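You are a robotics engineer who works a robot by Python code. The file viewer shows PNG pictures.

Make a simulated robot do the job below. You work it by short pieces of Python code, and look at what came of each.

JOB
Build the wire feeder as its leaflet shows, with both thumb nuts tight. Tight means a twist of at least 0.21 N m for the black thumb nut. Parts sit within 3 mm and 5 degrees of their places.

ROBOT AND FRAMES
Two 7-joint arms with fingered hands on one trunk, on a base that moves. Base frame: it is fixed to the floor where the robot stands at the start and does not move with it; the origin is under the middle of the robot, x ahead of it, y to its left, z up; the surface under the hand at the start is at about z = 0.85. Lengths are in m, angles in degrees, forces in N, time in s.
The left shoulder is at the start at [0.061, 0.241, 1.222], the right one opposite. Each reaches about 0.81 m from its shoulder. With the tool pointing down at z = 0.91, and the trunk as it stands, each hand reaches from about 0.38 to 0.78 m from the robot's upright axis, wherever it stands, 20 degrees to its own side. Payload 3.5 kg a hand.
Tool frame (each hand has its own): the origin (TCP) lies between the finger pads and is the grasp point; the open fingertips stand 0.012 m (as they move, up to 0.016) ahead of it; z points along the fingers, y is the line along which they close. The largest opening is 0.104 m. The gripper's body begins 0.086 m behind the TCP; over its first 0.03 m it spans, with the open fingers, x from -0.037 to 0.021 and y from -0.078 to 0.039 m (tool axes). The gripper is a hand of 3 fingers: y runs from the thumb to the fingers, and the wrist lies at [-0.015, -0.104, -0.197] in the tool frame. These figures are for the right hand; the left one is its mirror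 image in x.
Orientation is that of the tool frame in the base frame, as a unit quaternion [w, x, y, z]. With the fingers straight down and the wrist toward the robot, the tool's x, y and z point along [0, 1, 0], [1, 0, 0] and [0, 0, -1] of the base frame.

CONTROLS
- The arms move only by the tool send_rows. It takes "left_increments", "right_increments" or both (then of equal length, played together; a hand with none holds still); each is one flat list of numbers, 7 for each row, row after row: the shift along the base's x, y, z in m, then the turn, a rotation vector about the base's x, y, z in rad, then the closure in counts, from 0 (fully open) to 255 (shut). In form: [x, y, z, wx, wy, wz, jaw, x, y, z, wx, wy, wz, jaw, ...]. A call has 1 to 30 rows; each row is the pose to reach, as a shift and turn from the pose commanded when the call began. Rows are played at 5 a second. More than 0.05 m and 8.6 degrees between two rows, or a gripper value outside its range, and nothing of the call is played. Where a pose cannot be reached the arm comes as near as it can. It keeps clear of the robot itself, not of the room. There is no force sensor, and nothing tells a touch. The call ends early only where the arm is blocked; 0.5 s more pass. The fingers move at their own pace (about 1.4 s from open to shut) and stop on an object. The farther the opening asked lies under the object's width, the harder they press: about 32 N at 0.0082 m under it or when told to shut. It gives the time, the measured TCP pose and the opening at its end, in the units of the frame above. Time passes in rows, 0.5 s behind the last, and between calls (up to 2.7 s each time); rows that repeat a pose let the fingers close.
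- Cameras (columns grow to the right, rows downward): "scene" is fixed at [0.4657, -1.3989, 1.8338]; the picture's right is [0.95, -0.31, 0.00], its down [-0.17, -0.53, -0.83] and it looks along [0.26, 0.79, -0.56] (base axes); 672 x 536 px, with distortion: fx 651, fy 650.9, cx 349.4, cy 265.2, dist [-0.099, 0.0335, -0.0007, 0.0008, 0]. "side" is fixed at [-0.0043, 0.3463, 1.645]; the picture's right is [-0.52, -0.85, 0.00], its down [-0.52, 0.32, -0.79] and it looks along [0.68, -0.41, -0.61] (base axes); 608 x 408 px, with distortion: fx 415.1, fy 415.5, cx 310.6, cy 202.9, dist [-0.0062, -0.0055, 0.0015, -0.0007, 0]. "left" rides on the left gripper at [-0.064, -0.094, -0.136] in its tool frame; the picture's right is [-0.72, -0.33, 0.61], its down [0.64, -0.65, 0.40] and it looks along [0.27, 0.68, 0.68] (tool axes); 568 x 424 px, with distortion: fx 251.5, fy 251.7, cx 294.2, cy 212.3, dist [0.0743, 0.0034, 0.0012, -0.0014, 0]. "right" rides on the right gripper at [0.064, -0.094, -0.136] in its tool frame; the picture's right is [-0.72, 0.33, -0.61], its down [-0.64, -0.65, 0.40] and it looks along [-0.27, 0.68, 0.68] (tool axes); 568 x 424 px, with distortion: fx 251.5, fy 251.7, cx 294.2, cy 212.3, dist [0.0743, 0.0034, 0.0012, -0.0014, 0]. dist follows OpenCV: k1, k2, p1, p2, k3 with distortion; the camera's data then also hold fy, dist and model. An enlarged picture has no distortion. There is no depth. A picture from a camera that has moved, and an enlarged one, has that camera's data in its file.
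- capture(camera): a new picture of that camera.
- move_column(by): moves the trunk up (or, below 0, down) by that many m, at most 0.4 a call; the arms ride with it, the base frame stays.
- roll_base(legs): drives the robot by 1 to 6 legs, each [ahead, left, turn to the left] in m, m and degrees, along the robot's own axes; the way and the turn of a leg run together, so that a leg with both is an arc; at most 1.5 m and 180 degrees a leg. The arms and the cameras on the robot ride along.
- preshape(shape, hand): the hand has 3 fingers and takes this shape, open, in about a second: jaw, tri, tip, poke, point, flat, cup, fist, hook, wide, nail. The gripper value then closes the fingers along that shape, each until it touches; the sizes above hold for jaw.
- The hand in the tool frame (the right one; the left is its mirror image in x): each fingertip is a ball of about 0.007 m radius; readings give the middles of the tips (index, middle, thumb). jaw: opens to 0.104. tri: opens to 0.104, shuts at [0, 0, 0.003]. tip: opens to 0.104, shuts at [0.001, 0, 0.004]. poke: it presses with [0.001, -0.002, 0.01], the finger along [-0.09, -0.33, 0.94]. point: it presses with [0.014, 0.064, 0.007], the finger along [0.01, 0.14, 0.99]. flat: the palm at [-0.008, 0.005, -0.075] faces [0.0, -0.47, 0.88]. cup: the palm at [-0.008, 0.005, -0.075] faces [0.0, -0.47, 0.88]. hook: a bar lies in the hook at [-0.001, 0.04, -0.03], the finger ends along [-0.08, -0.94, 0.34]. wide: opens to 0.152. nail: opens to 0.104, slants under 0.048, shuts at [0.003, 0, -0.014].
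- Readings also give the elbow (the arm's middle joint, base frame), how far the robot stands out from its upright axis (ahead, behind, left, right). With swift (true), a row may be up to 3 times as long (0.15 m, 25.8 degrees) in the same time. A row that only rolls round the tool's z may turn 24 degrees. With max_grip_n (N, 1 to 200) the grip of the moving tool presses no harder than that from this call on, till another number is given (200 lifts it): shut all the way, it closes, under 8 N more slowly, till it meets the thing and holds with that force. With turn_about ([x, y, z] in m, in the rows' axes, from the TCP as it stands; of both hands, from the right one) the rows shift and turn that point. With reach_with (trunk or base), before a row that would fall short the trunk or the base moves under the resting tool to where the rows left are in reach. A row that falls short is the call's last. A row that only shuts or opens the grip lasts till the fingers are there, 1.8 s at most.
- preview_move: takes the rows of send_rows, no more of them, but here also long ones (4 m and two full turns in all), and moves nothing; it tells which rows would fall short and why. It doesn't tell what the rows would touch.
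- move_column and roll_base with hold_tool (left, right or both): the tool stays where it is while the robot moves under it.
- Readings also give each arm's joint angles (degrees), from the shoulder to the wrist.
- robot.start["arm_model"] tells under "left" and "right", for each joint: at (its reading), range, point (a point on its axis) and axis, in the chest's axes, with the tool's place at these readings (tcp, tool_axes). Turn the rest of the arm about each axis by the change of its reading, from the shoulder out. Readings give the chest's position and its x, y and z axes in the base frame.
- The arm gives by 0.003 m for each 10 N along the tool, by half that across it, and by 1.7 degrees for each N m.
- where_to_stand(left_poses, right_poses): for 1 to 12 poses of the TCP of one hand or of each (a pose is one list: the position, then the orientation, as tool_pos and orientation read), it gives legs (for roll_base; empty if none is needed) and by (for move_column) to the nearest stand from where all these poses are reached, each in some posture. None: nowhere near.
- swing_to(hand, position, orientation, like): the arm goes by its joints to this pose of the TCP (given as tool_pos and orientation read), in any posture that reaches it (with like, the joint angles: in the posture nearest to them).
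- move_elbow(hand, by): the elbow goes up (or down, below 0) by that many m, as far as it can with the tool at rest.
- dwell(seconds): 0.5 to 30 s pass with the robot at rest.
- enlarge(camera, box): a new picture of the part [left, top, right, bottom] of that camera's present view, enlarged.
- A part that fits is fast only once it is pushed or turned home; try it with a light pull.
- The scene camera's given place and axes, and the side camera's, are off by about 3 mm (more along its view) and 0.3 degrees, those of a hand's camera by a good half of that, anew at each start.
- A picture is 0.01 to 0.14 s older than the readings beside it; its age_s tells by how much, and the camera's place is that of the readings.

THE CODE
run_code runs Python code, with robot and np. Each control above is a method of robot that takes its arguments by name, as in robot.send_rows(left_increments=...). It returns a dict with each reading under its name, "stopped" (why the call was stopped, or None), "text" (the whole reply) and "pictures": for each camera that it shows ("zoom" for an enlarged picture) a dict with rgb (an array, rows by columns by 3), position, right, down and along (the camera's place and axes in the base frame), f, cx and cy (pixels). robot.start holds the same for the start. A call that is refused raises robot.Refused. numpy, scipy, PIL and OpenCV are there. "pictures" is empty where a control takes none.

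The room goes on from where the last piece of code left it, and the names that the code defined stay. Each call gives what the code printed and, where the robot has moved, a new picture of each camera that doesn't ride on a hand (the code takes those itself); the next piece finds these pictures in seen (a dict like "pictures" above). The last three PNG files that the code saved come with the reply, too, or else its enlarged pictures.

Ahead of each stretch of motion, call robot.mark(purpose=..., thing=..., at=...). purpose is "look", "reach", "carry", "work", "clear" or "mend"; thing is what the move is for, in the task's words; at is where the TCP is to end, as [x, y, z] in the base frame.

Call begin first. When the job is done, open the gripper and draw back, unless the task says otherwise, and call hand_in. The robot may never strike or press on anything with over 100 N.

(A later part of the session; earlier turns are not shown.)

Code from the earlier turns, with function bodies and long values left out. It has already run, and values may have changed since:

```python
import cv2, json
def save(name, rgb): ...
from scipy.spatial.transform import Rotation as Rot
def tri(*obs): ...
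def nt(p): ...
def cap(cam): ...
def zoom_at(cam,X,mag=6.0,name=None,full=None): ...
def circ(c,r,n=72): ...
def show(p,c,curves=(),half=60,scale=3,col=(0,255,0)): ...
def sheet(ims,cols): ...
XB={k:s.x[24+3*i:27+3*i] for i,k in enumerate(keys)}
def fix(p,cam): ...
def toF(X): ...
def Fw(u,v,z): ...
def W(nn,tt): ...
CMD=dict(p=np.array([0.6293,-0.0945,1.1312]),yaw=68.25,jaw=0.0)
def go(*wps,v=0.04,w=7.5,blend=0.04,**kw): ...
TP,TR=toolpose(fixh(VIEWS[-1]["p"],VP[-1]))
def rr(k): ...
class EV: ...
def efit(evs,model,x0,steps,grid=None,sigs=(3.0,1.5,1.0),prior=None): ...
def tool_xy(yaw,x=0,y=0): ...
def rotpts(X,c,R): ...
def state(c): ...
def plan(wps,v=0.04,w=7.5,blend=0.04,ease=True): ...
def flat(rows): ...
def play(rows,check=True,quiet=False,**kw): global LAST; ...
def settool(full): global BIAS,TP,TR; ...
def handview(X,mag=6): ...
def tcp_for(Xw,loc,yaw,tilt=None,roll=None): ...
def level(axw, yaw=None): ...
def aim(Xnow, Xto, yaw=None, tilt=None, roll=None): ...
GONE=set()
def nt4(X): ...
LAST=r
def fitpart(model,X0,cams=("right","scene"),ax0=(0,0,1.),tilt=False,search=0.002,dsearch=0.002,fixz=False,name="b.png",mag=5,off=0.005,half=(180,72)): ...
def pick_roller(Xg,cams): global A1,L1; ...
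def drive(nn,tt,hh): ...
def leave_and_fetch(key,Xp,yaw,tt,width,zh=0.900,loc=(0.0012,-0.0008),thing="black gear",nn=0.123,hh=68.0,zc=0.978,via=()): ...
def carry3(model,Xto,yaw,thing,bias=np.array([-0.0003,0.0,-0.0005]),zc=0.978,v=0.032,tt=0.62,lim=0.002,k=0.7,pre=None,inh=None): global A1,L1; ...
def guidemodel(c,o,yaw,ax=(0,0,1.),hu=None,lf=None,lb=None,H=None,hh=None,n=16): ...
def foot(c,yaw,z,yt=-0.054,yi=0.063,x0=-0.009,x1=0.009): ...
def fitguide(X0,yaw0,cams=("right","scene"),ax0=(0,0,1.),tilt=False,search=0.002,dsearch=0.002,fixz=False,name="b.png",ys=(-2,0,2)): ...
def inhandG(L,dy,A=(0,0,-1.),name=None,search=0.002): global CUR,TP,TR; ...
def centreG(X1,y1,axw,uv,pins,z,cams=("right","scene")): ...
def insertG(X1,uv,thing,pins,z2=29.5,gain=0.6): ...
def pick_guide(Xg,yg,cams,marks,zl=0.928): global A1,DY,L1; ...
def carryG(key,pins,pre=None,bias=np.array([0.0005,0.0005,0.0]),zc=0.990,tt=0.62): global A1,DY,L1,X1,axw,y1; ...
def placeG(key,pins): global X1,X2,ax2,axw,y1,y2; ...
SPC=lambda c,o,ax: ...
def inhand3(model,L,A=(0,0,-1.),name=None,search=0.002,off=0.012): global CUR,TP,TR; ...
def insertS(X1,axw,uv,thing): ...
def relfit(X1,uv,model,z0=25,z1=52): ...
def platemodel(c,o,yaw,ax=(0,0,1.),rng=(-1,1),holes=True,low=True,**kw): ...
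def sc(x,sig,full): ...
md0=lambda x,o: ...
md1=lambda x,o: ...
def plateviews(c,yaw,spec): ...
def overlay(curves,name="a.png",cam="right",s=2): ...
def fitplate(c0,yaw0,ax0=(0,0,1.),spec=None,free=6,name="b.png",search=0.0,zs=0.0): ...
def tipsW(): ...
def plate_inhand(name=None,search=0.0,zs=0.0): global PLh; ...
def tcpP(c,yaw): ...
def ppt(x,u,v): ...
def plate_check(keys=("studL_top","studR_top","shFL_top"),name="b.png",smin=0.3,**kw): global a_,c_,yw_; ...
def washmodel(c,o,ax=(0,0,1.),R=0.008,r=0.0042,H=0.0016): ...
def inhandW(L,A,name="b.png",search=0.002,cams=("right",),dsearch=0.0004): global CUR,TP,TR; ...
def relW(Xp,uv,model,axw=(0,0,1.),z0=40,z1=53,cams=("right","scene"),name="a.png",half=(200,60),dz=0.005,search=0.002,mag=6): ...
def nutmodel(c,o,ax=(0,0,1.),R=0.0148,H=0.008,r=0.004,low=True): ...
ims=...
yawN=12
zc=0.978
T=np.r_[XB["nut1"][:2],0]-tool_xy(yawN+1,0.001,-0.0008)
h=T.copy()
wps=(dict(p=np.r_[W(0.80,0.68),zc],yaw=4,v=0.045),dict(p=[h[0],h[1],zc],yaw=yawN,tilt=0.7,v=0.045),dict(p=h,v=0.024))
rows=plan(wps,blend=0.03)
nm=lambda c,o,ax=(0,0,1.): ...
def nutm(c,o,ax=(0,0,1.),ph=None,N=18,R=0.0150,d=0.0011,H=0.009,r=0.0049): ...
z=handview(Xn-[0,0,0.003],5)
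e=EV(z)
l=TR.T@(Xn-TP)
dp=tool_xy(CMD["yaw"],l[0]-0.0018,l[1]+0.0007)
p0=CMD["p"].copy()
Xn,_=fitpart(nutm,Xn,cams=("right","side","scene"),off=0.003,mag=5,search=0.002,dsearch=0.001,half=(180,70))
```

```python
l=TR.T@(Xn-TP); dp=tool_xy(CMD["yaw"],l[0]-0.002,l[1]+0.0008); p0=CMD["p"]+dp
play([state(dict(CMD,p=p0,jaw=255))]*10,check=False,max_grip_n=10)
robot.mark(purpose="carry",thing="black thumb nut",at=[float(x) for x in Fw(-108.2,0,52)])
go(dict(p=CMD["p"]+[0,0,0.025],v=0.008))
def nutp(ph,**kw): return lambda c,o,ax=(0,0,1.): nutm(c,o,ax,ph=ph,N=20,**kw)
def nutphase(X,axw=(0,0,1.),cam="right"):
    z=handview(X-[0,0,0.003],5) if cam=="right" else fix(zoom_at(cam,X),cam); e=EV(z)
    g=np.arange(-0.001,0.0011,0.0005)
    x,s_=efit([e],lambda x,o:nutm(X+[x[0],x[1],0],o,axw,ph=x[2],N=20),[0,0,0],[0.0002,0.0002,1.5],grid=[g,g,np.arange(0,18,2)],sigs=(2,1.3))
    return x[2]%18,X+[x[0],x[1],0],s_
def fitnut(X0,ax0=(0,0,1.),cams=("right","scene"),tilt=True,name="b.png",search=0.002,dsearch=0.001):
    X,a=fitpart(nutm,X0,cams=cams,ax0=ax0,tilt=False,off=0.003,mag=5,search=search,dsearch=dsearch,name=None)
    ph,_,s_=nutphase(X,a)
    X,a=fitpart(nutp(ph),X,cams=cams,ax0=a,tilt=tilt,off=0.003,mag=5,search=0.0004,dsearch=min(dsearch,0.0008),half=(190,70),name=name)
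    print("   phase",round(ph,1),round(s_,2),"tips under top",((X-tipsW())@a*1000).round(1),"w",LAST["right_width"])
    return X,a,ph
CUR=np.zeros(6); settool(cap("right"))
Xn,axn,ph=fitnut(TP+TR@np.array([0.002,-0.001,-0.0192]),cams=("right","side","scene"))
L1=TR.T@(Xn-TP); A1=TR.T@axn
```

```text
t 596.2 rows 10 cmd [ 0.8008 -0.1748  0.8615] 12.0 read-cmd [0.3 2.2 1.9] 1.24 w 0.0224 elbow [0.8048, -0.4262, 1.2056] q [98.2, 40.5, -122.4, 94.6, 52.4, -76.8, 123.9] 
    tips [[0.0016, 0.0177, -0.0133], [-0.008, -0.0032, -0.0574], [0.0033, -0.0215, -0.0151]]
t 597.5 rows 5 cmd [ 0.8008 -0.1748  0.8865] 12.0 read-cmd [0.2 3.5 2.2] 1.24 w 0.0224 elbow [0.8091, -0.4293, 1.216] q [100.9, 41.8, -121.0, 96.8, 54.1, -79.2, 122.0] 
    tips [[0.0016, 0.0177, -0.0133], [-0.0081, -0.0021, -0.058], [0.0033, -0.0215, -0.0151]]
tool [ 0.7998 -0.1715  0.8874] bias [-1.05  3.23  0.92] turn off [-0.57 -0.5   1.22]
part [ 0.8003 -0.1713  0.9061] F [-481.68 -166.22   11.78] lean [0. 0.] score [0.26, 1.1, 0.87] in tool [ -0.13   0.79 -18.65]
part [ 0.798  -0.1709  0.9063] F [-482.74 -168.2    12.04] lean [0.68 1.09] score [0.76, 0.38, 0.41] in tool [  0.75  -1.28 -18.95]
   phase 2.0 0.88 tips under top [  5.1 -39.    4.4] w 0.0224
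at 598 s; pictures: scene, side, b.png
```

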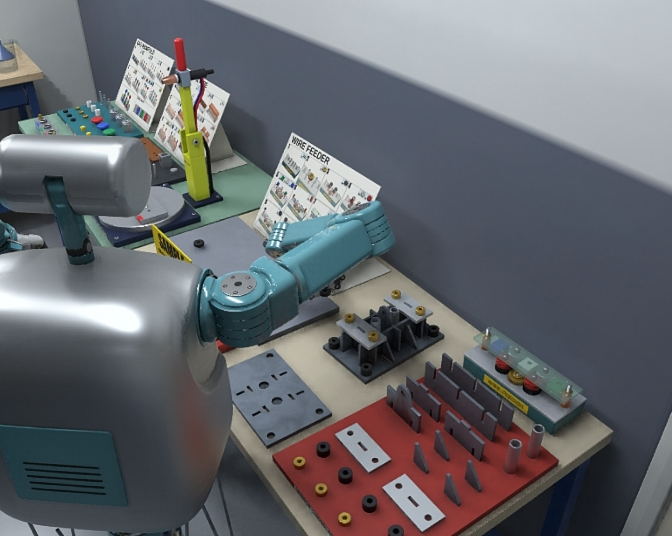

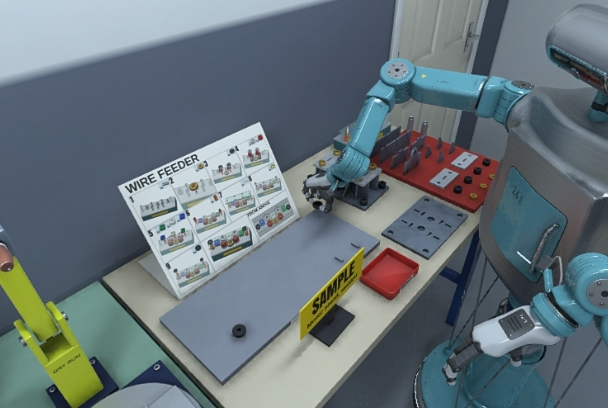

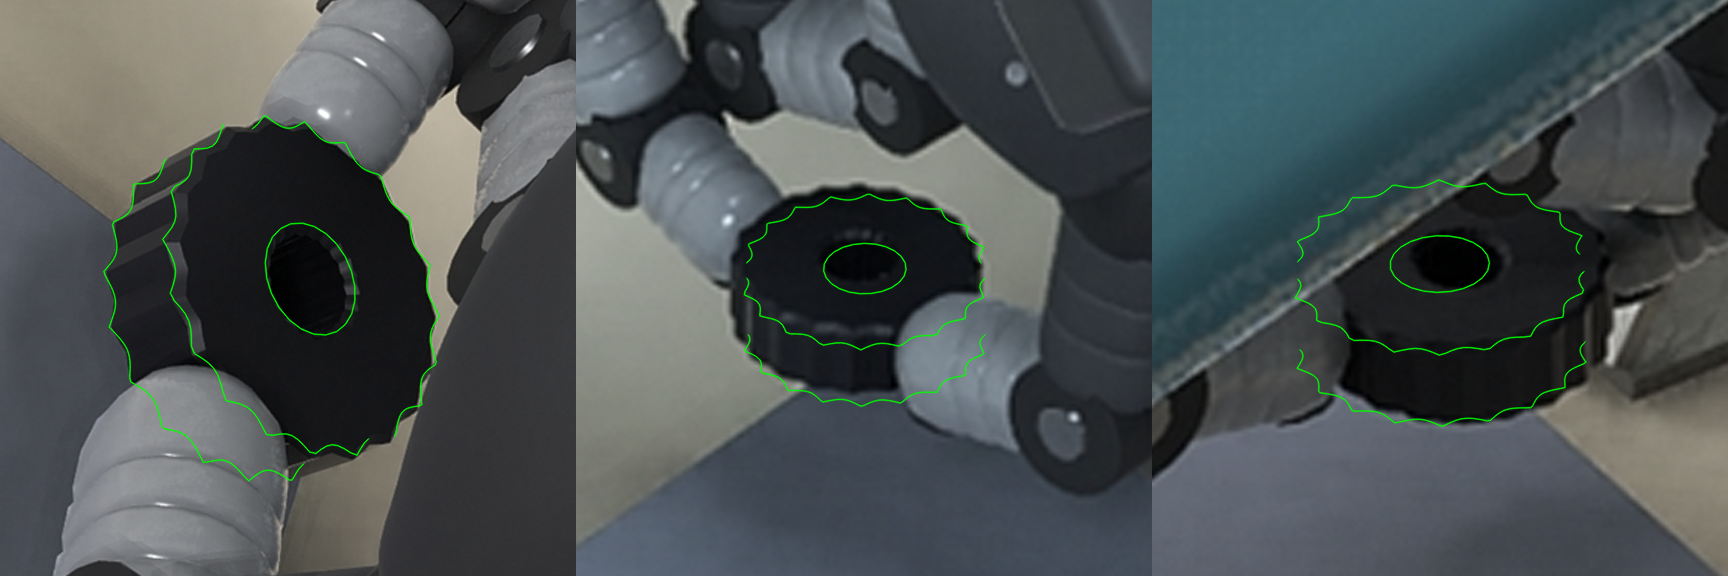

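```python
GONE.add("nut1") if isinstance(GONE,set) else GONE.append("nut1")
zc=0.976
def prev_turn(y0,y1,uv=(-108.2,0),z=72):
    h=tcp_for(Fw(*uv,77),L1,y0,0,0)
    rows=[state(dict(CMD,p=np.r_[W(0.73,0.43),zc])),state(dict(CMD,p=[h[0],h[1],zc],yaw=y0,tilt=0))]
    for y in np.linspace(y0,y1,12): rows.append(state(dict(CMD,p=tcp_for(Fw(*uv,z),L1,y,0,0),yaw=y,tilt=0)))
    print(y0,y1,robot.preview_move(right_increments=flat(np.array(rows)))["text"].split("\n")[0])
for y0 in (60,75,90,100): prev_turn(y0,-60)
```

```text
60 -60 every row is in reach
75 -60 every row is in reach
90 -60 every row is in reach
100 -60 every row is in reach
at 598 s; pictures: scene, side
```

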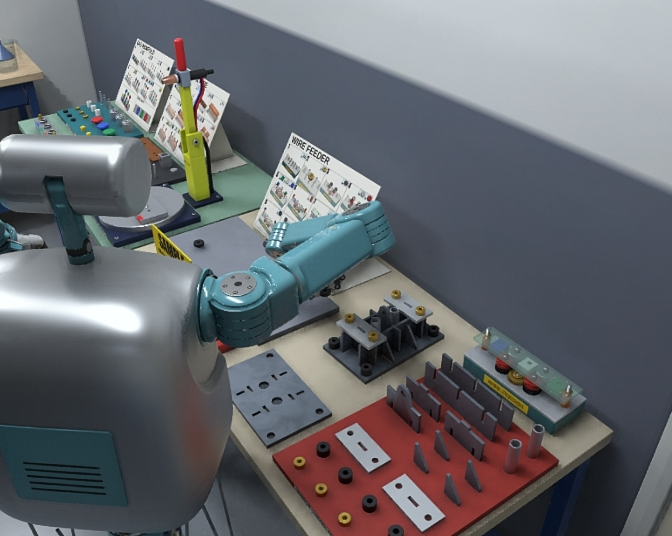

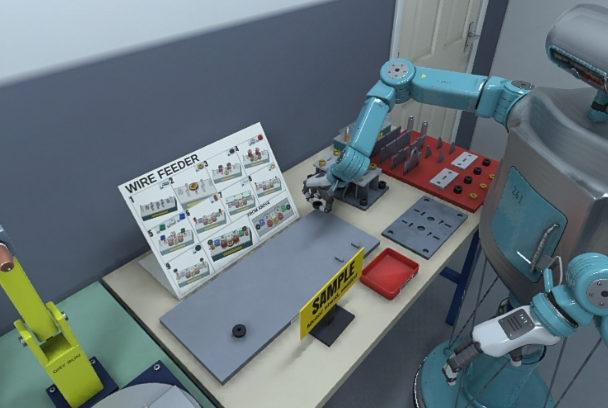

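```python
y0=85
h=tcp_for(Fw(-108.2,0,77.5),L1,y0+1,-0.4-0.7,0)-np.array([0,0.0005,0.0]); p0=CMD["p"].copy()
wps=(dict(p=np.r_[W(0.72,0.41),zc],yaw=20,v=0.024),dict(p=[h[0],h[1],zc],yaw=y0,v=0.034),dict(p=h,v=0.012))
rows=plan(wps,blend=0.025); print(len(rows),h)
play(rows)
CUR=np.zeros(6); settool(cap("right"))
Xn,axn,ph=fitnut(TP+TR@L1,TR@A1,cams=("right",),dsearch=0.0004)
L1=TR.T@(Xn-TP); A1=TR.T@axn
Xr=relW(Xn,(-108.2,0),nutp(ph),axn,z0=41,z1=52,cams=("right","scene","side"),dz=0.014,half=(200,70),mag=4.5)
```

```text
19 [ 1.0776 -0.4714  0.9529]
t 601.7 rows 19 cmd [ 1.0776 -0.4714  0.9529] 85.0 read-cmd [-0.5  2.4  2.5] 0.88 w 0.0225 elbow [0.8356, -0.6998, 1.1982] q [120.0, 95.4, -124.1, 58.0, 128.7, -59.9, -67.0] 
    tips [[0.0016, 0.0177, -0.0133], [-0.0081, -0.0021, -0.058], [0.0014, -0.0197, -0.0149]]
tool [ 1.0769 -0.4689  0.9552] bias [-0.7   2.49  2.32] turn off [ 0.34 -0.71  1.05]
part [ 1.0772 -0.4683  0.9722] F [-111.94    1.77   77.91] lean [-0.85  0.94] score [0.63] in tool [ -0.49   0.8  -17.  ]
part [ 1.0761 -0.4706  0.9748] F [-110.18   -0.02   80.51] lean [1.62 1.22] score [0.81] in tool [  0.45  -1.48 -19.64]
   phase 3.0 0.79 tips under top [  5.7 -38.6   5.4] w 0.0225
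right stud -0.16 0.95 part [ 0.   -0.03] 0.87
scene stud 3.62 0.12 part [-0.6  -1.84] 0.08
side stud -0.53 0.78 part [-1.41 -1.17] 0.73
part rel. stud F [-112.25   -0.61   80.51] z by cams [80.5 78.7 79.3]
at 602 s; pictures: scene, side, b.png, a.png
```

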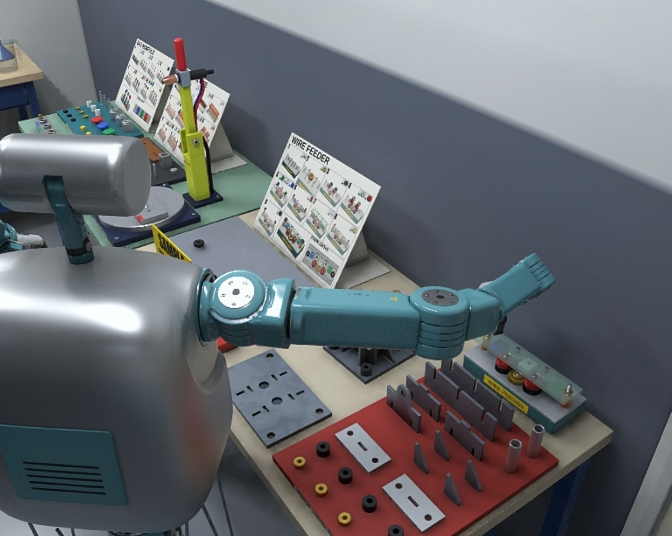

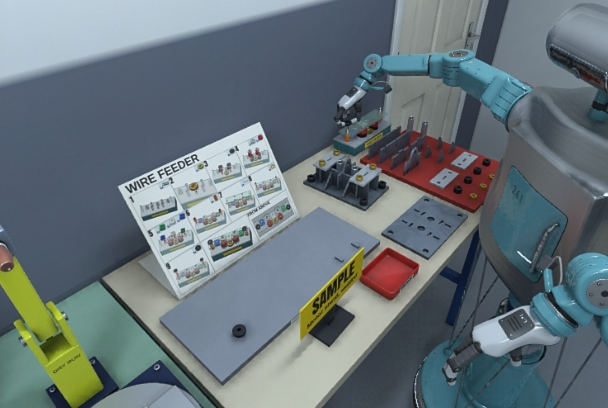

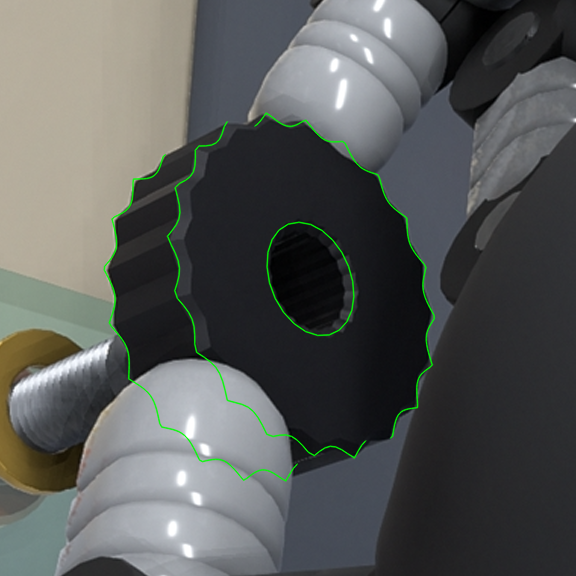

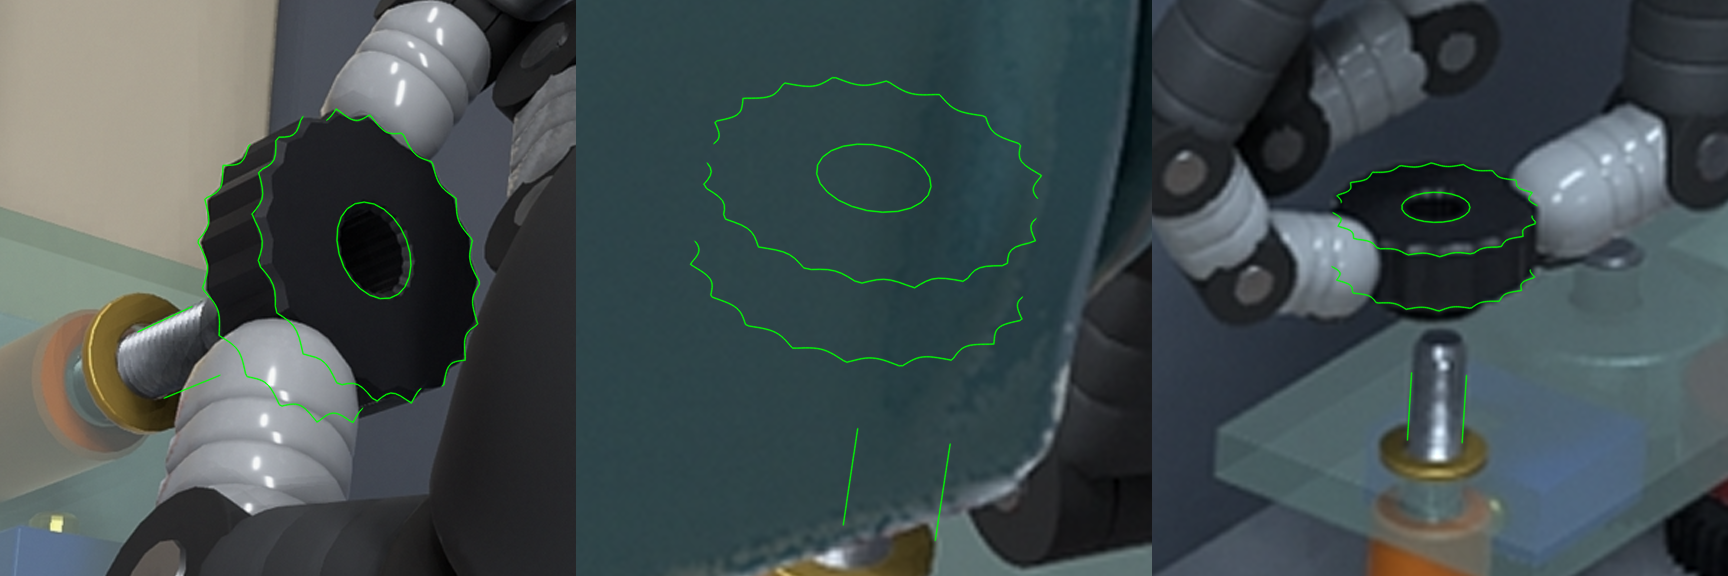

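```python
Xr=relW(Xn,(-108.2,0),nutp(ph),axn,z0=41,z1=52,cams=("right","side"),dz=0.014,half=(200,70),mag=4.5,name=None)
Xr[2]-=0.0009
tl,rl=level(axn); print(tl,rl); tl=CMD["tilt"]+0.6*(tl-CMD["tilt"]); rl=0.6*rl
d1=aim(Xr,Fw(-108.2,0,72.5),tilt=tl,roll=rl)
play([state(dict(CMD,**dict(d1,p=(CMD["p"]*[0,0,0.5]+d1["p"]*[1,1,0.5])))),state(dict(CMD,**d1))])
def nutcheck(uv,cams=("right","side"),name="a.png",z1=50,search=0.002):
    global CUR,Xn,axn,ph,L1,A1
    CUR=np.zeros(6); settool(cap("right"))
    Xn,axn,ph=fitnut(TP+TR@L1,TR@A1,cams=("right",),dsearch=0.0004,name=None,search=search)
    L1=TR.T@(Xn-TP); A1=TR.T@axn
    return relW(Xn,uv,nutp(ph),axn,z0=41,z1=z1,cams=cams,dz=0.012,half=(200,70),mag=4.5,name=name,search=0.003)
Xr=nutcheck((-108.2,0))
```

```text
right stud -0.16 0.96 part [ 0.   -0.03] 0.87
side stud -0.53 0.78 part [-1.33 -1.19] 0.73
part rel. stud F [-110.48    0.75   80.51] z by cams [80.5 79.3]
-1.7522312458893832 -1.5093380382351866
t 602.4 rows 2 cmd [ 1.0779 -0.4735  0.9458] 85.0 read-cmd [-0.   2.7  1.9] 1.01 w 0.0225 elbow [0.8318, -0.6971, 1.1966] q [119.7, 96.0, -125.4, 58.4, 130.6, -57.9, -69.0] 
    tips [[0.0016, 0.0177, -0.0133], [-0.0081, -0.0021, -0.058], [0.0014, -0.0197, -0.0149]]
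tool [ 1.0775 -0.471   0.948 ] bias [-0.44  2.55  2.21] turn off [ 0.4  -0.54  1.01]
part [ 1.0766 -0.4726  0.9672] F [-108.09   -0.2    72.93] lean [0.83 0.41] score [0.7] in tool [  0.31  -1.15 -19.29]
part [ 1.0765 -0.4727  0.9673] F [-108.07   -0.24   73.02] lean [0.86 0.38] score [0.77] in tool [  0.34  -1.18 -19.38]
   phase 3.3 0.84 tips under top [  5.4 -38.9   5.2] w 0.0225
right stud -0.54 0.68 part [ 0.   -0.01] 0.86
side stud -0.45 0.79 part [-1.26 -1.29] 0.74
part rel. stud F [-108.06    0.75   73.02] z by cams [73.  71.7]
at 602 s; pictures: scene, side, a.png
```

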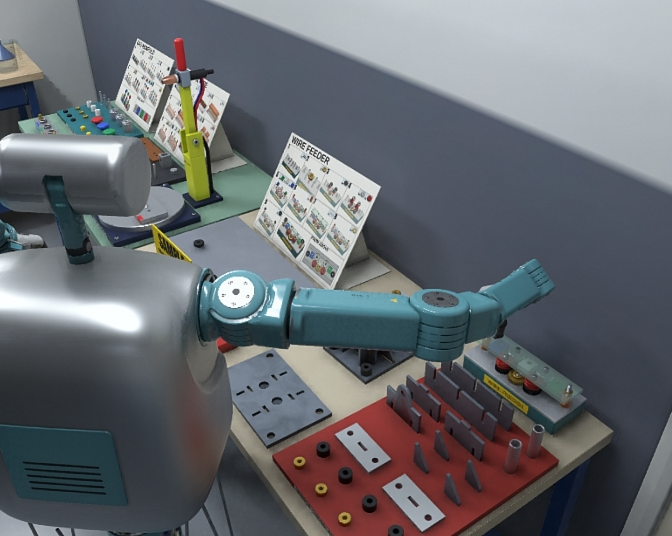

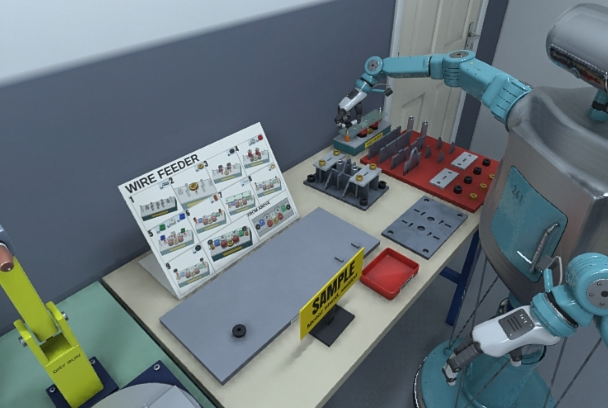

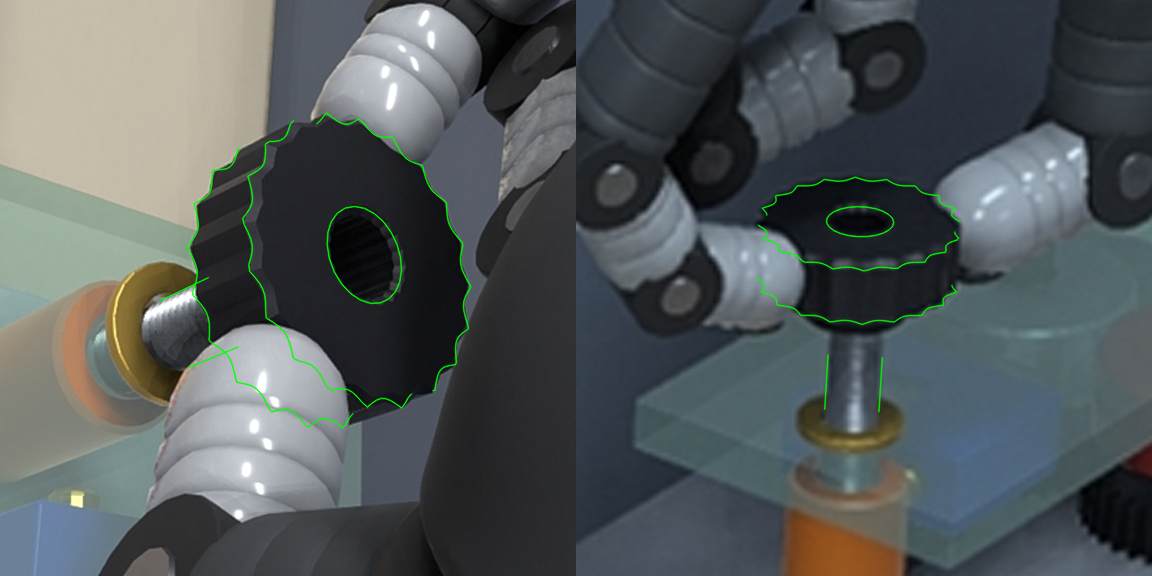

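```python
p0=CMD["p"].copy(); e=(Fw(-108.2,0,0)-Xr)*[1,1,0]
play([state(dict(CMD,p=p0+0.8*e+[0,0,-dz])) for dz in (0.001,0.003,0.0045)])
Xr=nutcheck((-108.2,0),z1=48)
```

```text
t 603.5 rows 3 cmd [ 1.0773 -0.4736  0.9413] 85.0 read-cmd [0.6 1.9 2.4] 0.89 w 0.0224 elbow [0.8325, -0.7029, 1.1965] q [119.3, 96.0, -126.1, 58.4, 131.6, -57.3, -69.8] 
    tips [[0.0016, 0.0177, -0.0133], [-0.0081, -0.0021, -0.058], [0.0014, -0.0197, -0.0149]]
tool [ 1.0769 -0.4719  0.9436] bias [-0.39  1.68  2.26] turn off [ 0.52 -0.59  0.91]
part [ 1.0764 -0.473   0.9623] F [-107.77   -0.45   68.01] lean [0.81 0.26] score [0.67] in tool [ -0.06  -0.52 -18.79]
part [ 1.0763 -0.4731  0.9626] F [-107.72   -0.65   68.29] lean [1.39 0.3 ] score [0.78] in tool [  0.09  -0.64 -19.08]
   phase 2.7 0.82 tips under top [  5.1 -39.2   5. ] w 0.0224
right stud -2.22 0.96 part [-0.01  0.02] 0.82
side stud -0.52 0.73 part [-0.89 -0.58] 0.74
part rel. stud F [-106.1     0.91   68.29] z by cams [68.3 67.7]
at 603 s; pictures: scene, side, a.png
```

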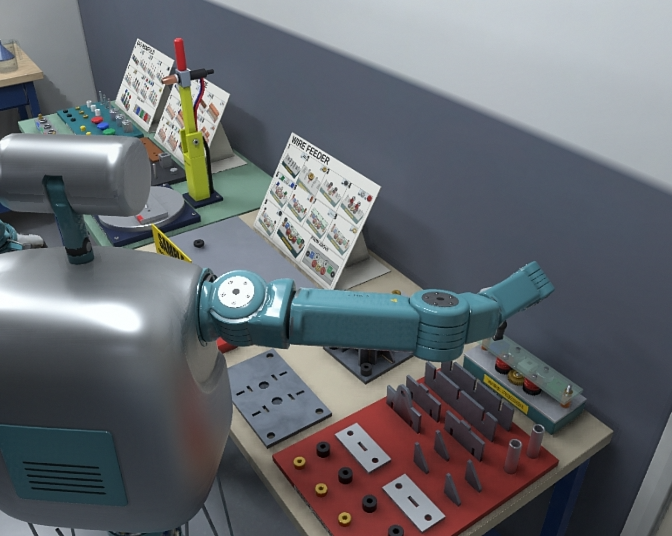

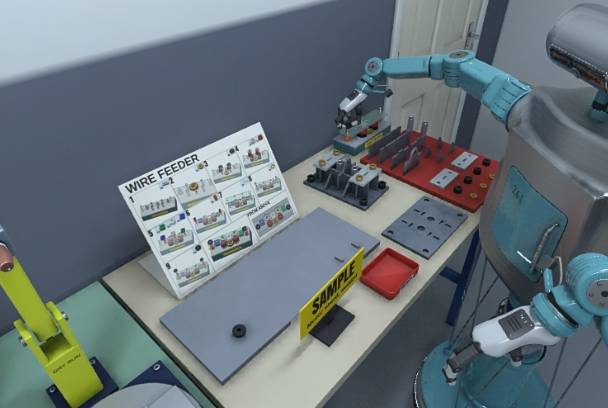

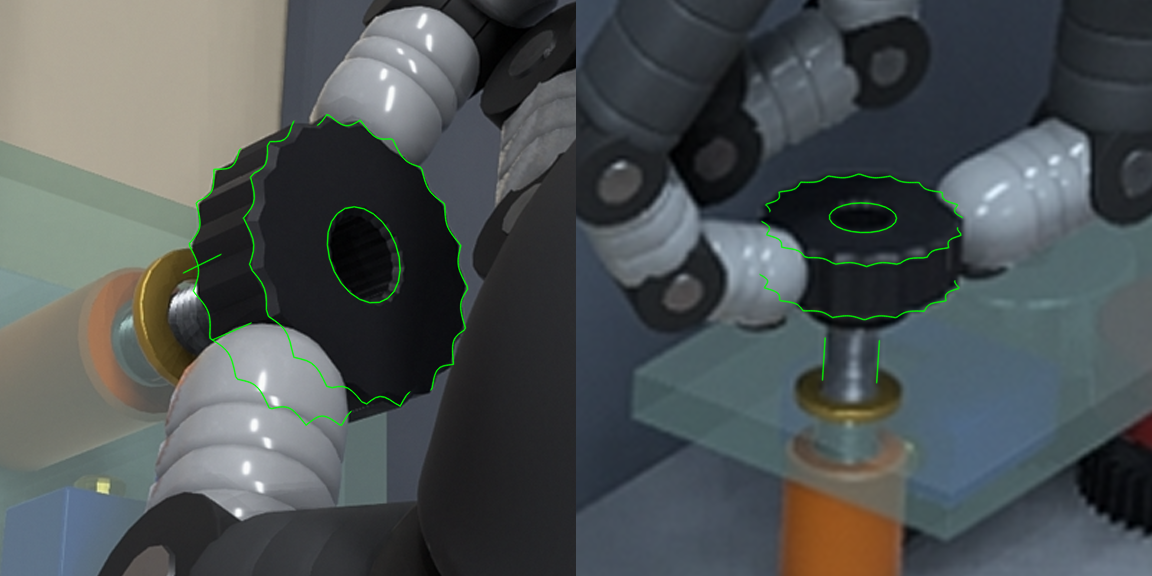

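```python
p0=CMD["p"].copy()
play([state(dict(CMD,p=p0+[0,0,-dz])) for dz in (0.002,0.004)])
def nutz(uv,z0,cams=("side","scene"),name="a.png",rng=0.006):
    # height of the nut on its stud from the fixed cameras, relative to the washer
    out=[];ims=[]
    for cm in cams:
        z=fix(zoom_at(cm,Fw(*uv,55)),cm); e=EV(z); S0=Fw(*uv,0); v=S0-e.o; a=np.cross(v,[0,0,1.]); a/=np.linalg.norm(a)
        g=np.arange(-0.0012,0.0013,0.0004)
        az=np.degrees(np.arctan2(-v[1],-v[0]))
        def mw(x,o):
            c=Fw(*uv,39.4)+a*x[0]+[0,0,x[1]]; th=np.radians(az+np.linspace(-85,85,30))
            return [c+np.c_[0.008*np.cos(th),0.008*np.sin(th),np.full(30,dz)] for dz in(0,-0.0016)]
        xw,s1=efit([e],mw,[0,0],[0.0002]*2,grid=[g,g],sigs=(1.2,1.0))
        mn=lambda x,o: nutm(Fw(*uv,z0)+a*x[0]+[0,0,x[1]],o,R=0.0153)
        xn,s2=efit([e],mn,[0,0],[0.0002]*2,grid=[g,np.arange(-rng,rng+1e-6,0.0004)],sigs=(1.3,1.0))
        print(cm,"washer",(xw*1000).round(2),round(s1,2),"nut side",round(xn[0]*1000,2),"top z",round(z0+xn[1]*1000,2),round(s2,2)); out.append(z0+xn[1]*1000)
        ims.append(show(z,Fw(*uv,55),mw(xw,e.o)+mn(xn,e.o),70 if cm=="side" else 90,4 if cm=="side" else 3.1))
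    if name: save(name,sheet(ims,len(ims)))
    return out
CUR=np.zeros(6); settool(cap("right"))
Xn,axn,ph=fitnut(TP+TR@L1,TR@A1,cams=("right",),dsearch=0.0004,name="b.png")
L1=TR.T@(Xn-TP); A1=TR.T@axn
nutz((-108.2,0),65,cams=("side",))
```

```text
t 604.1 rows 2 cmd [ 1.0773 -0.4736  0.9373] 85.0 read-cmd [-0.7  1.2  2.1] 1.01 w 0.0224 elbow [0.8325, -0.7029, 1.1965] q [119.0, 96.0, -126.9, 58.4, 132.5, -56.6, -70.5] 
    tips [[0.0015, 0.0189, -0.0137], [-0.0081, -0.0021, -0.058], [0.0014, -0.0197, -0.0149]]
tool [ 1.0771 -0.4715  0.9392] bias [-0.18  2.12  1.96] turn off [ 0.43 -0.61  0.95]
part [ 1.0762 -0.4732  0.9594] F [-107.67   -0.78   65.1 ] lean [1.36 0.4 ] score [0.69] in tool [  0.33  -1.19 -20.22]
part [ 1.0766 -0.4725  0.9586] F [-108.2    -0.17   64.26] lean [ 0.45 -0.22] score [0.75] in tool [ -0.01  -0.49 -19.35]
   phase 3.8 0.78 tips under top [  5.2 -38.8   5. ] w 0.0224
side washer [-0.54  0.54] 1.02 nut side 0.03 top z 63.67 0.86
at 604 s; pictures: scene, side, b.png, a.png
```

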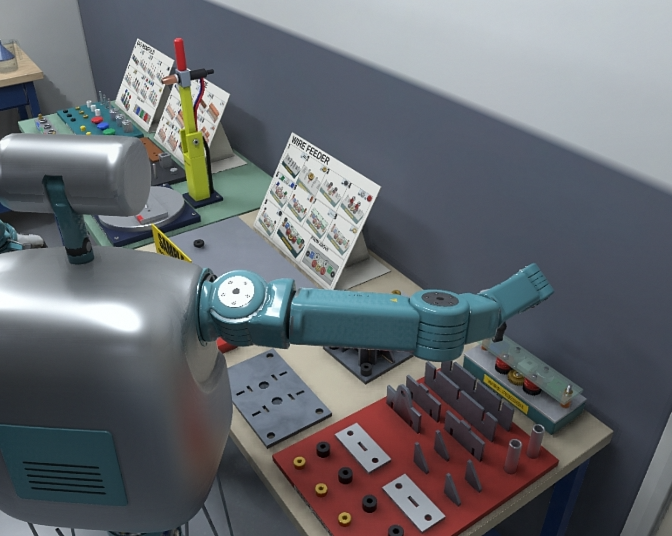

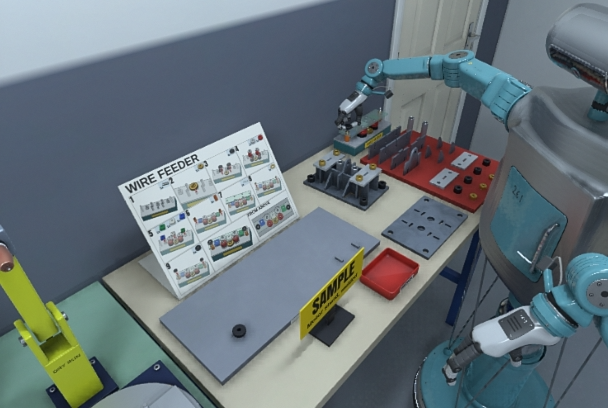

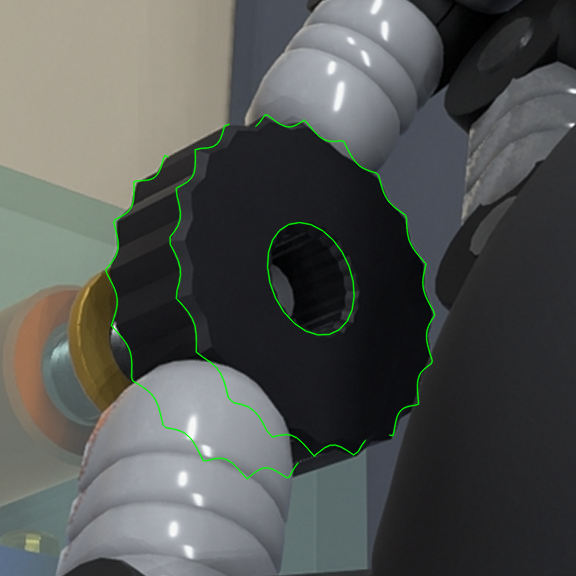

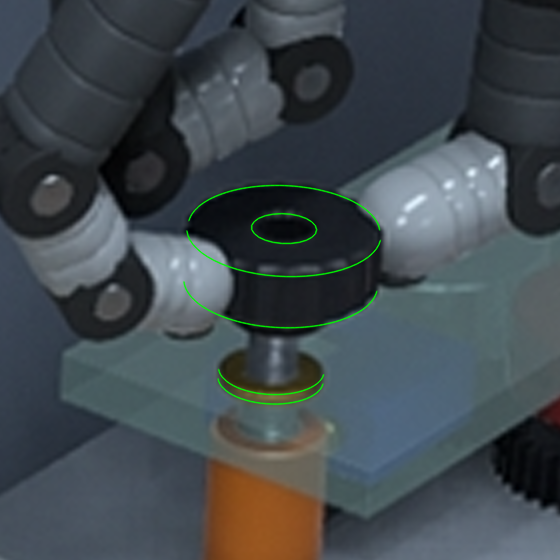

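```python
zprev=63.67
for i in range(3):
    p0=CMD["p"].copy()
    play([state(dict(CMD,p=p0+[0,0,-dz])) for dz in (0.002,0.0035)])
    zn=nutz((-108.2,0),zprev-2,cams=("side",),rng=0.004)[0]
    if zprev-zn<2.6: break
    zprev=zn
CUR=np.zeros(6); settool(cap("right"))
Xn,axn,ph=fitnut(TP+TR@L1,TR@A1,cams=("right",),dsearch=0.0004,name="b.png")
```

```text
t 604.9 rows 2 cmd [ 1.0773 -0.4736  0.9338] 85.0 read-cmd [-0.4  2.   1. ] 0.89 w 0.0225 elbow [0.8343, -0.6965, 1.2004] q [118.6, 95.3, -128.1, 57.8, 134.2, -55.9, -71.4] 
    tips [[0.0032, 0.0185, -0.0127], [-0.0081, -0.0021, -0.058], [0.0008, -0.0203, -0.0157]]
side washer [-0.54  0.47] 1.04 nut side -0.38 top z 59.51 0.84
t 605.6 rows 2 cmd [ 1.0773 -0.4736  0.9303] 85.0 read-cmd [-0.6  2.4  2.5] 0.89 w 0.0231 elbow [0.8343, -0.6965, 1.2004] q [118.4, 95.1, -128.6, 57.8, 135.0, -55.3, -71.9] 
    tips [[0.0039, 0.0177, -0.0138], [-0.0081, -0.0021, -0.058], [0.0008, -0.0203, -0.0157]]
side washer [-0.56  0.51] 1.05 nut side -0.56 top z 59.42 0.85
tool [ 1.076  -0.4707  0.9337] bias [-1.31  2.94  3.44] turn off [ 0.46 -0.64  0.76]
part [ 1.0756 -0.4721  0.9546] F [-108.86   -0.98   60.32] lean [ 0.43 -0.26] score [0.64] in tool [ -0.24  -0.87 -20.93]
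part [ 1.0756 -0.4723  0.9546] F [-108.74   -1.     60.34] lean [ 0.06 -0.75] score [0.72] in tool [ -0.27  -0.99 -20.95]
   phase 6.9 0.76 tips under top [  6.9 -37.2   5.6] w 0.0231
at 606 s; pictures: scene, side, a.png, b.png
```

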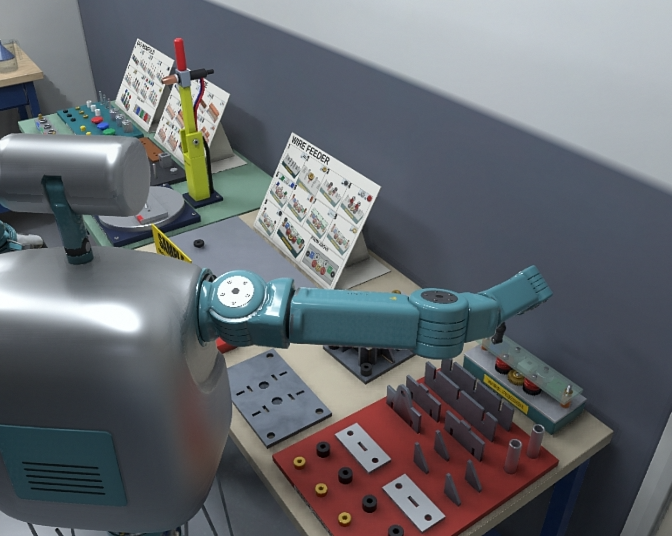

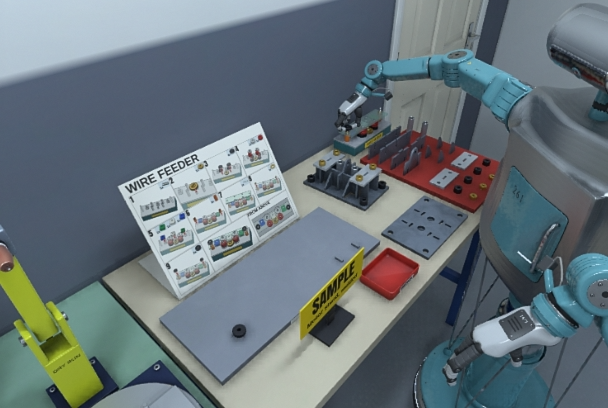

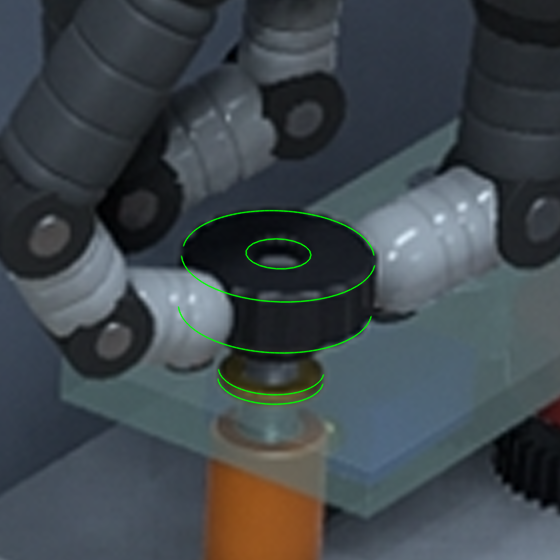

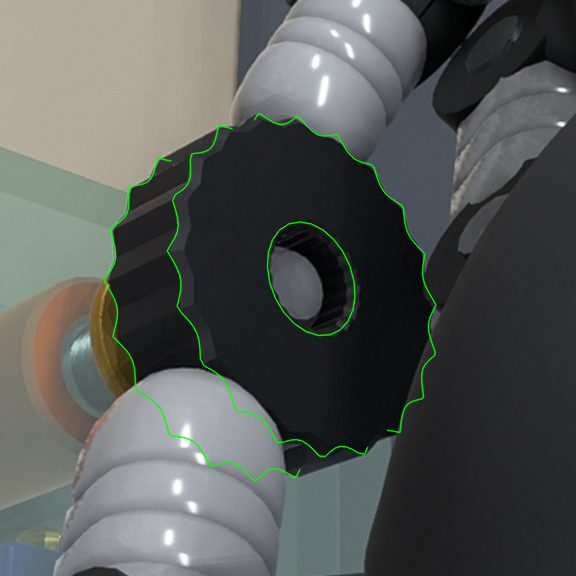

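```python
SL=Fw(-108.2,0,0)
L1=np.array([0.0002,-0.001,-0.0205])
robot.mark(purpose="work",thing="black thumb nut",at=[float(x) for x in CMD["p"]])
def turnrows(S,y1,z1,step=8.3,L=None,tilt=None,roll=None,fade=45,**kw):
    L=L1 if L is None else L; y0=CMD["yaw"]; n=int(np.ceil(abs(y1-y0)/step)); out=[]
    t0,r0=CMD["tilt"],CMD["roll"]; t1=t0 if tilt is None else tilt; r1=r0 if roll is None else roll
    off=CMD["p"]-tcp_for(np.r_[S[:2],0],L,y0,t0,r0); z0=CMD["p"][2]
    for i in range(1,n+1):
        s=i/n; y=y0+(y1-y0)*s; tl=t0+(t1-t0)*s; rl=r0+(r1-r0)*s
        p=tcp_for(np.r_[S[:2],0],L,y,tl,rl)+off*max(0,1-abs(y-y0)/fade); p[2]=z0+(z1-z0)*min(1,abs(y-y0)/fade)
        out.append(state(dict(CMD,p=p,yaw=y,tilt=tl,roll=rl,**kw)))
    return out
play(turnrows(SL,-55,0.9322,tilt=-0.4,roll=-0.3))
CUR=np.zeros(6); settool(cap("right"))
Xn,axn,ph=fitnut(TP+TR@L1,TR@A1,cams=("right",),dsearch=0.0004,name="b.png")
nutz((-108.2,0),59,rng=0.003)
```

```text
t 609.4 rows 17 cmd [ 1.0771 -0.4736  0.9322] -55.0 read-cmd [0.9 1.8 1.5] 0.75 w 0.0222 elbow [0.8527, -0.6129, 1.2088] q [96.0, 78.6, -107.3, 72.1, 62.5, -91.7, 120.0] 
    tips [[0.0039, 0.0177, -0.0138], [-0.0081, -0.0021, -0.058], [0.0023, -0.0201, -0.0147]]
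tool [ 1.0781 -0.4732  0.9346] bias [0.99 0.41 2.39] turn off [-0.4   0.35  0.85]
part [ 1.0772 -0.4707  0.9561] F [-109.68    1.03   61.82] lean [-0.35 -1.45] score [0.56] in tool [  0.4   -2.3  -21.57]
part [ 1.0771 -0.4711  0.9556] F [-109.39    0.76   61.33] lean [-0.28 -0.52] score [0.65] in tool [  0.07  -2.1  -21.07]
   phase 11.8 0.68 tips under top [  7.1 -37.1   6.7] w 0.0222
side washer [-0.4  0.4] 0.66 nut side -0.52 top z 59.03 0.59
scene washer [-0.15  0.67] 0.96 nut side 0.14 top z 58.81 0.65
at 609 s; pictures: scene, side, b.png, a.png
```

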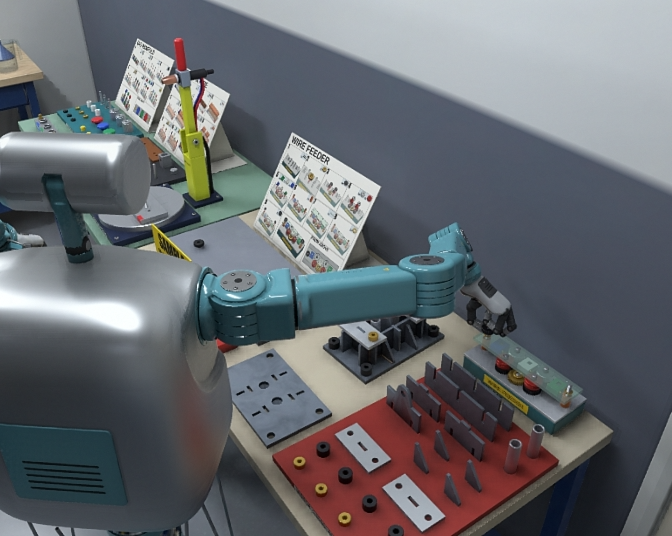

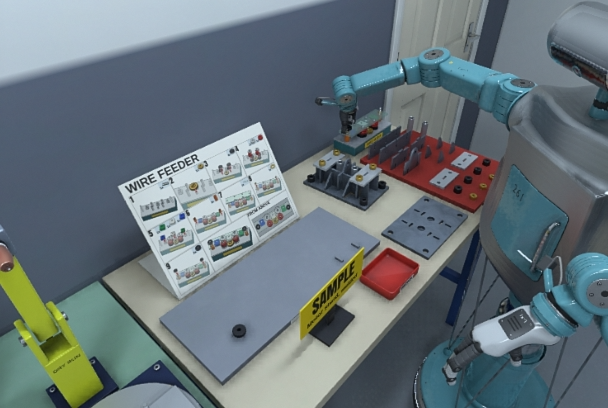

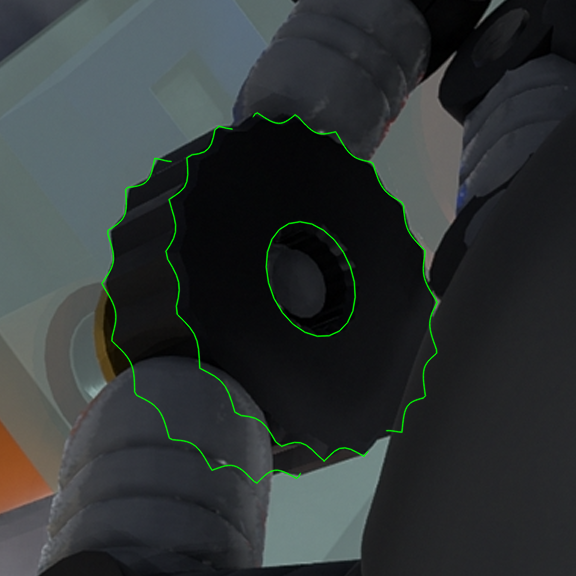

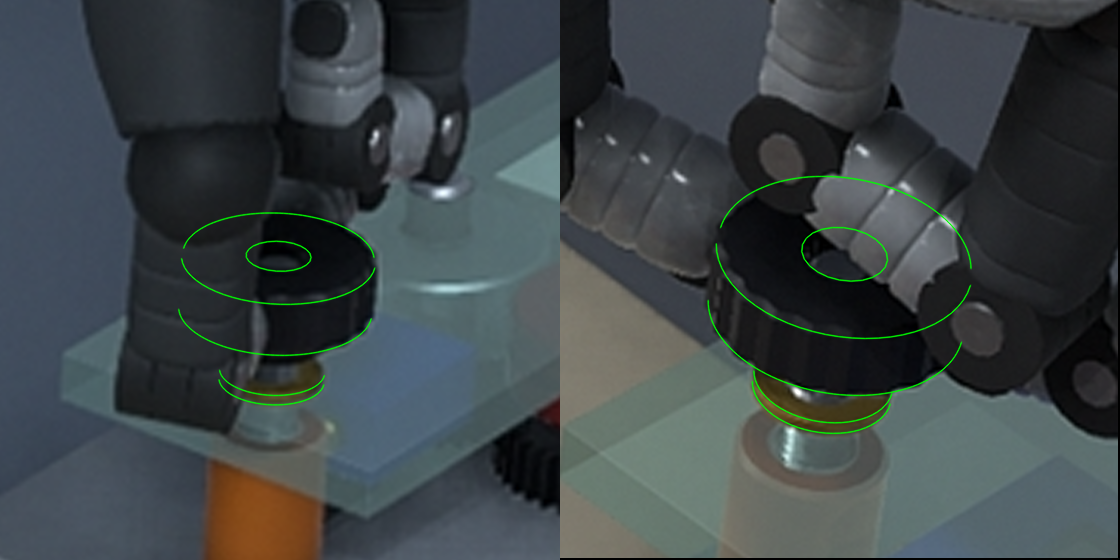

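```python
Xc=np.r_[W(0.75,0.80),0.90]
za=fix(zoom_at("scene",Xc,3.5),"scene"); zb=fix(zoom_at("side",Xc,5),"side")
save("a.png",cv2.resize(za["rgb"],None,fx=1.5,fy=1.5,interpolation=cv2.INTER_CUBIC)); save("b.png",cv2.resize(zb["rgb"],None,fx=1.5,fy=1.5,interpolation=cv2.INTER_CUBIC))
```

```text
at 609 s; pictures: a.png, b.png
```

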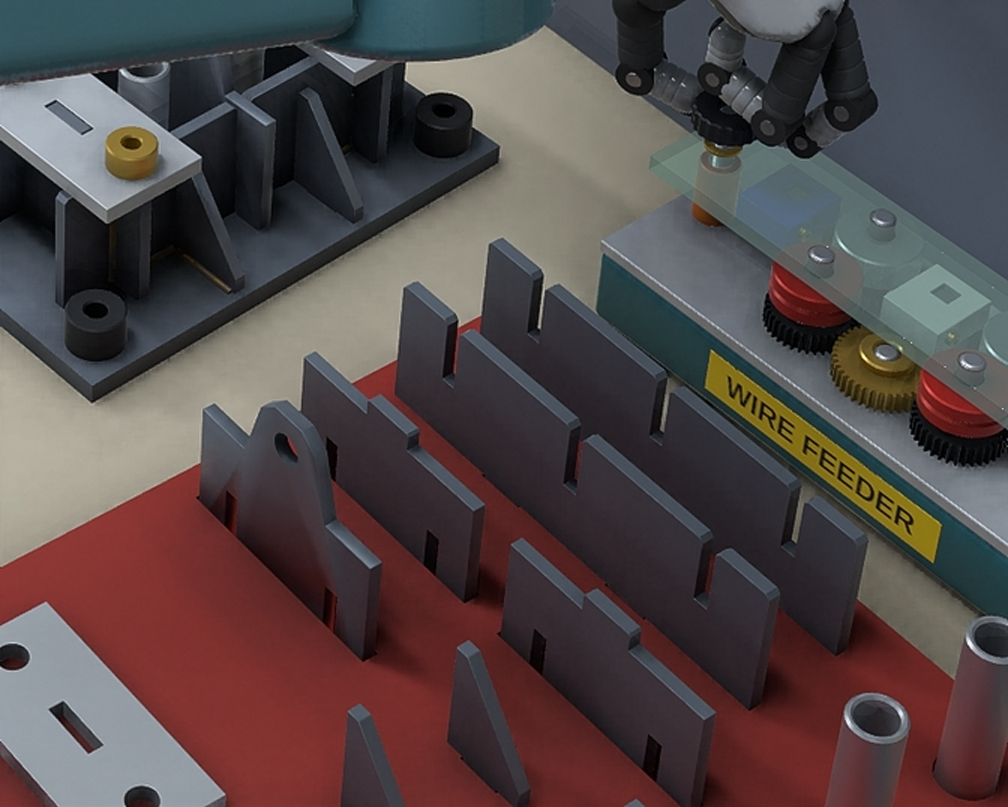

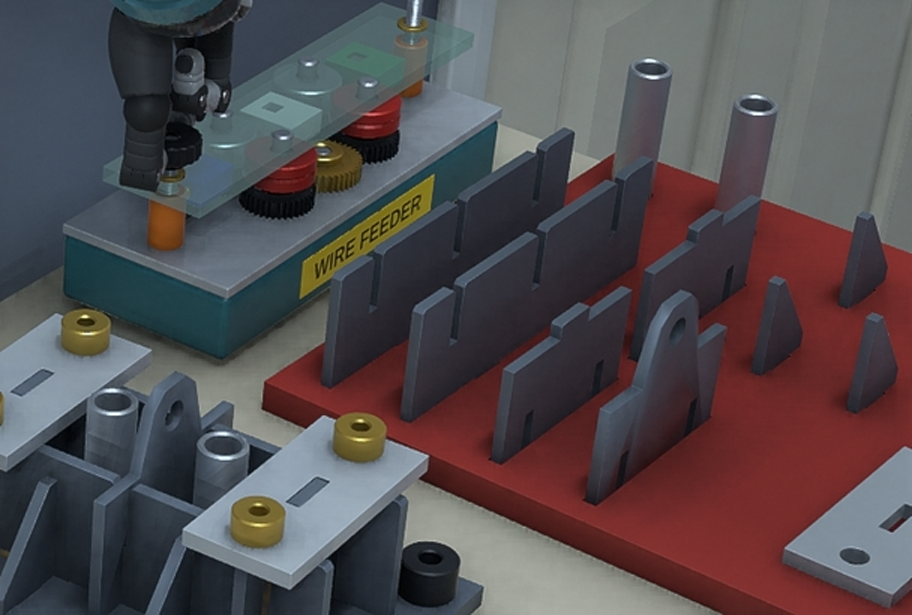

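```python
for nm_,a,b in (("plate1 left",(497,241),(340,274)),("plate1 right",(860,535),(566,132)),("plate2 left",(413,285),(422,309)),("lug",(277,403),(682,293)),("tube1",(993,634),(651,68)),("tube2",(877,715),(756,104))):
    X,r=tri((za,np.array(a)/1.5),(zb,np.array(b)/1.5)); print(nm_,nt(X[:2]),X[2].round(4),toF(X).round(0),r)
```

```text
plate1 left [0.779 0.753] 0.9263 [-126. -111.   32.] [0.0001 0.0001]
plate1 right [0.78  0.948] 0.9251 [  69. -116.   31.] [0.0004 0.0004]
plate2 left [0.734 0.753] 0.9257 [-127. -156.   31.] [0.0004 0.0004]
lug [0.63  0.795] 0.9552 [ -87. -262.   61.] [0.0004 0.0004]
tube1 [0.772 1.014] 0.938 [ 135. -125.   44.] [0.0001 0.0001]
tube2 [0.713 1.015] 0.9373 [ 135. -184.   43.] [0.0001 0.0001]
at 609 s; pictures: none, as the robot has not moved
```

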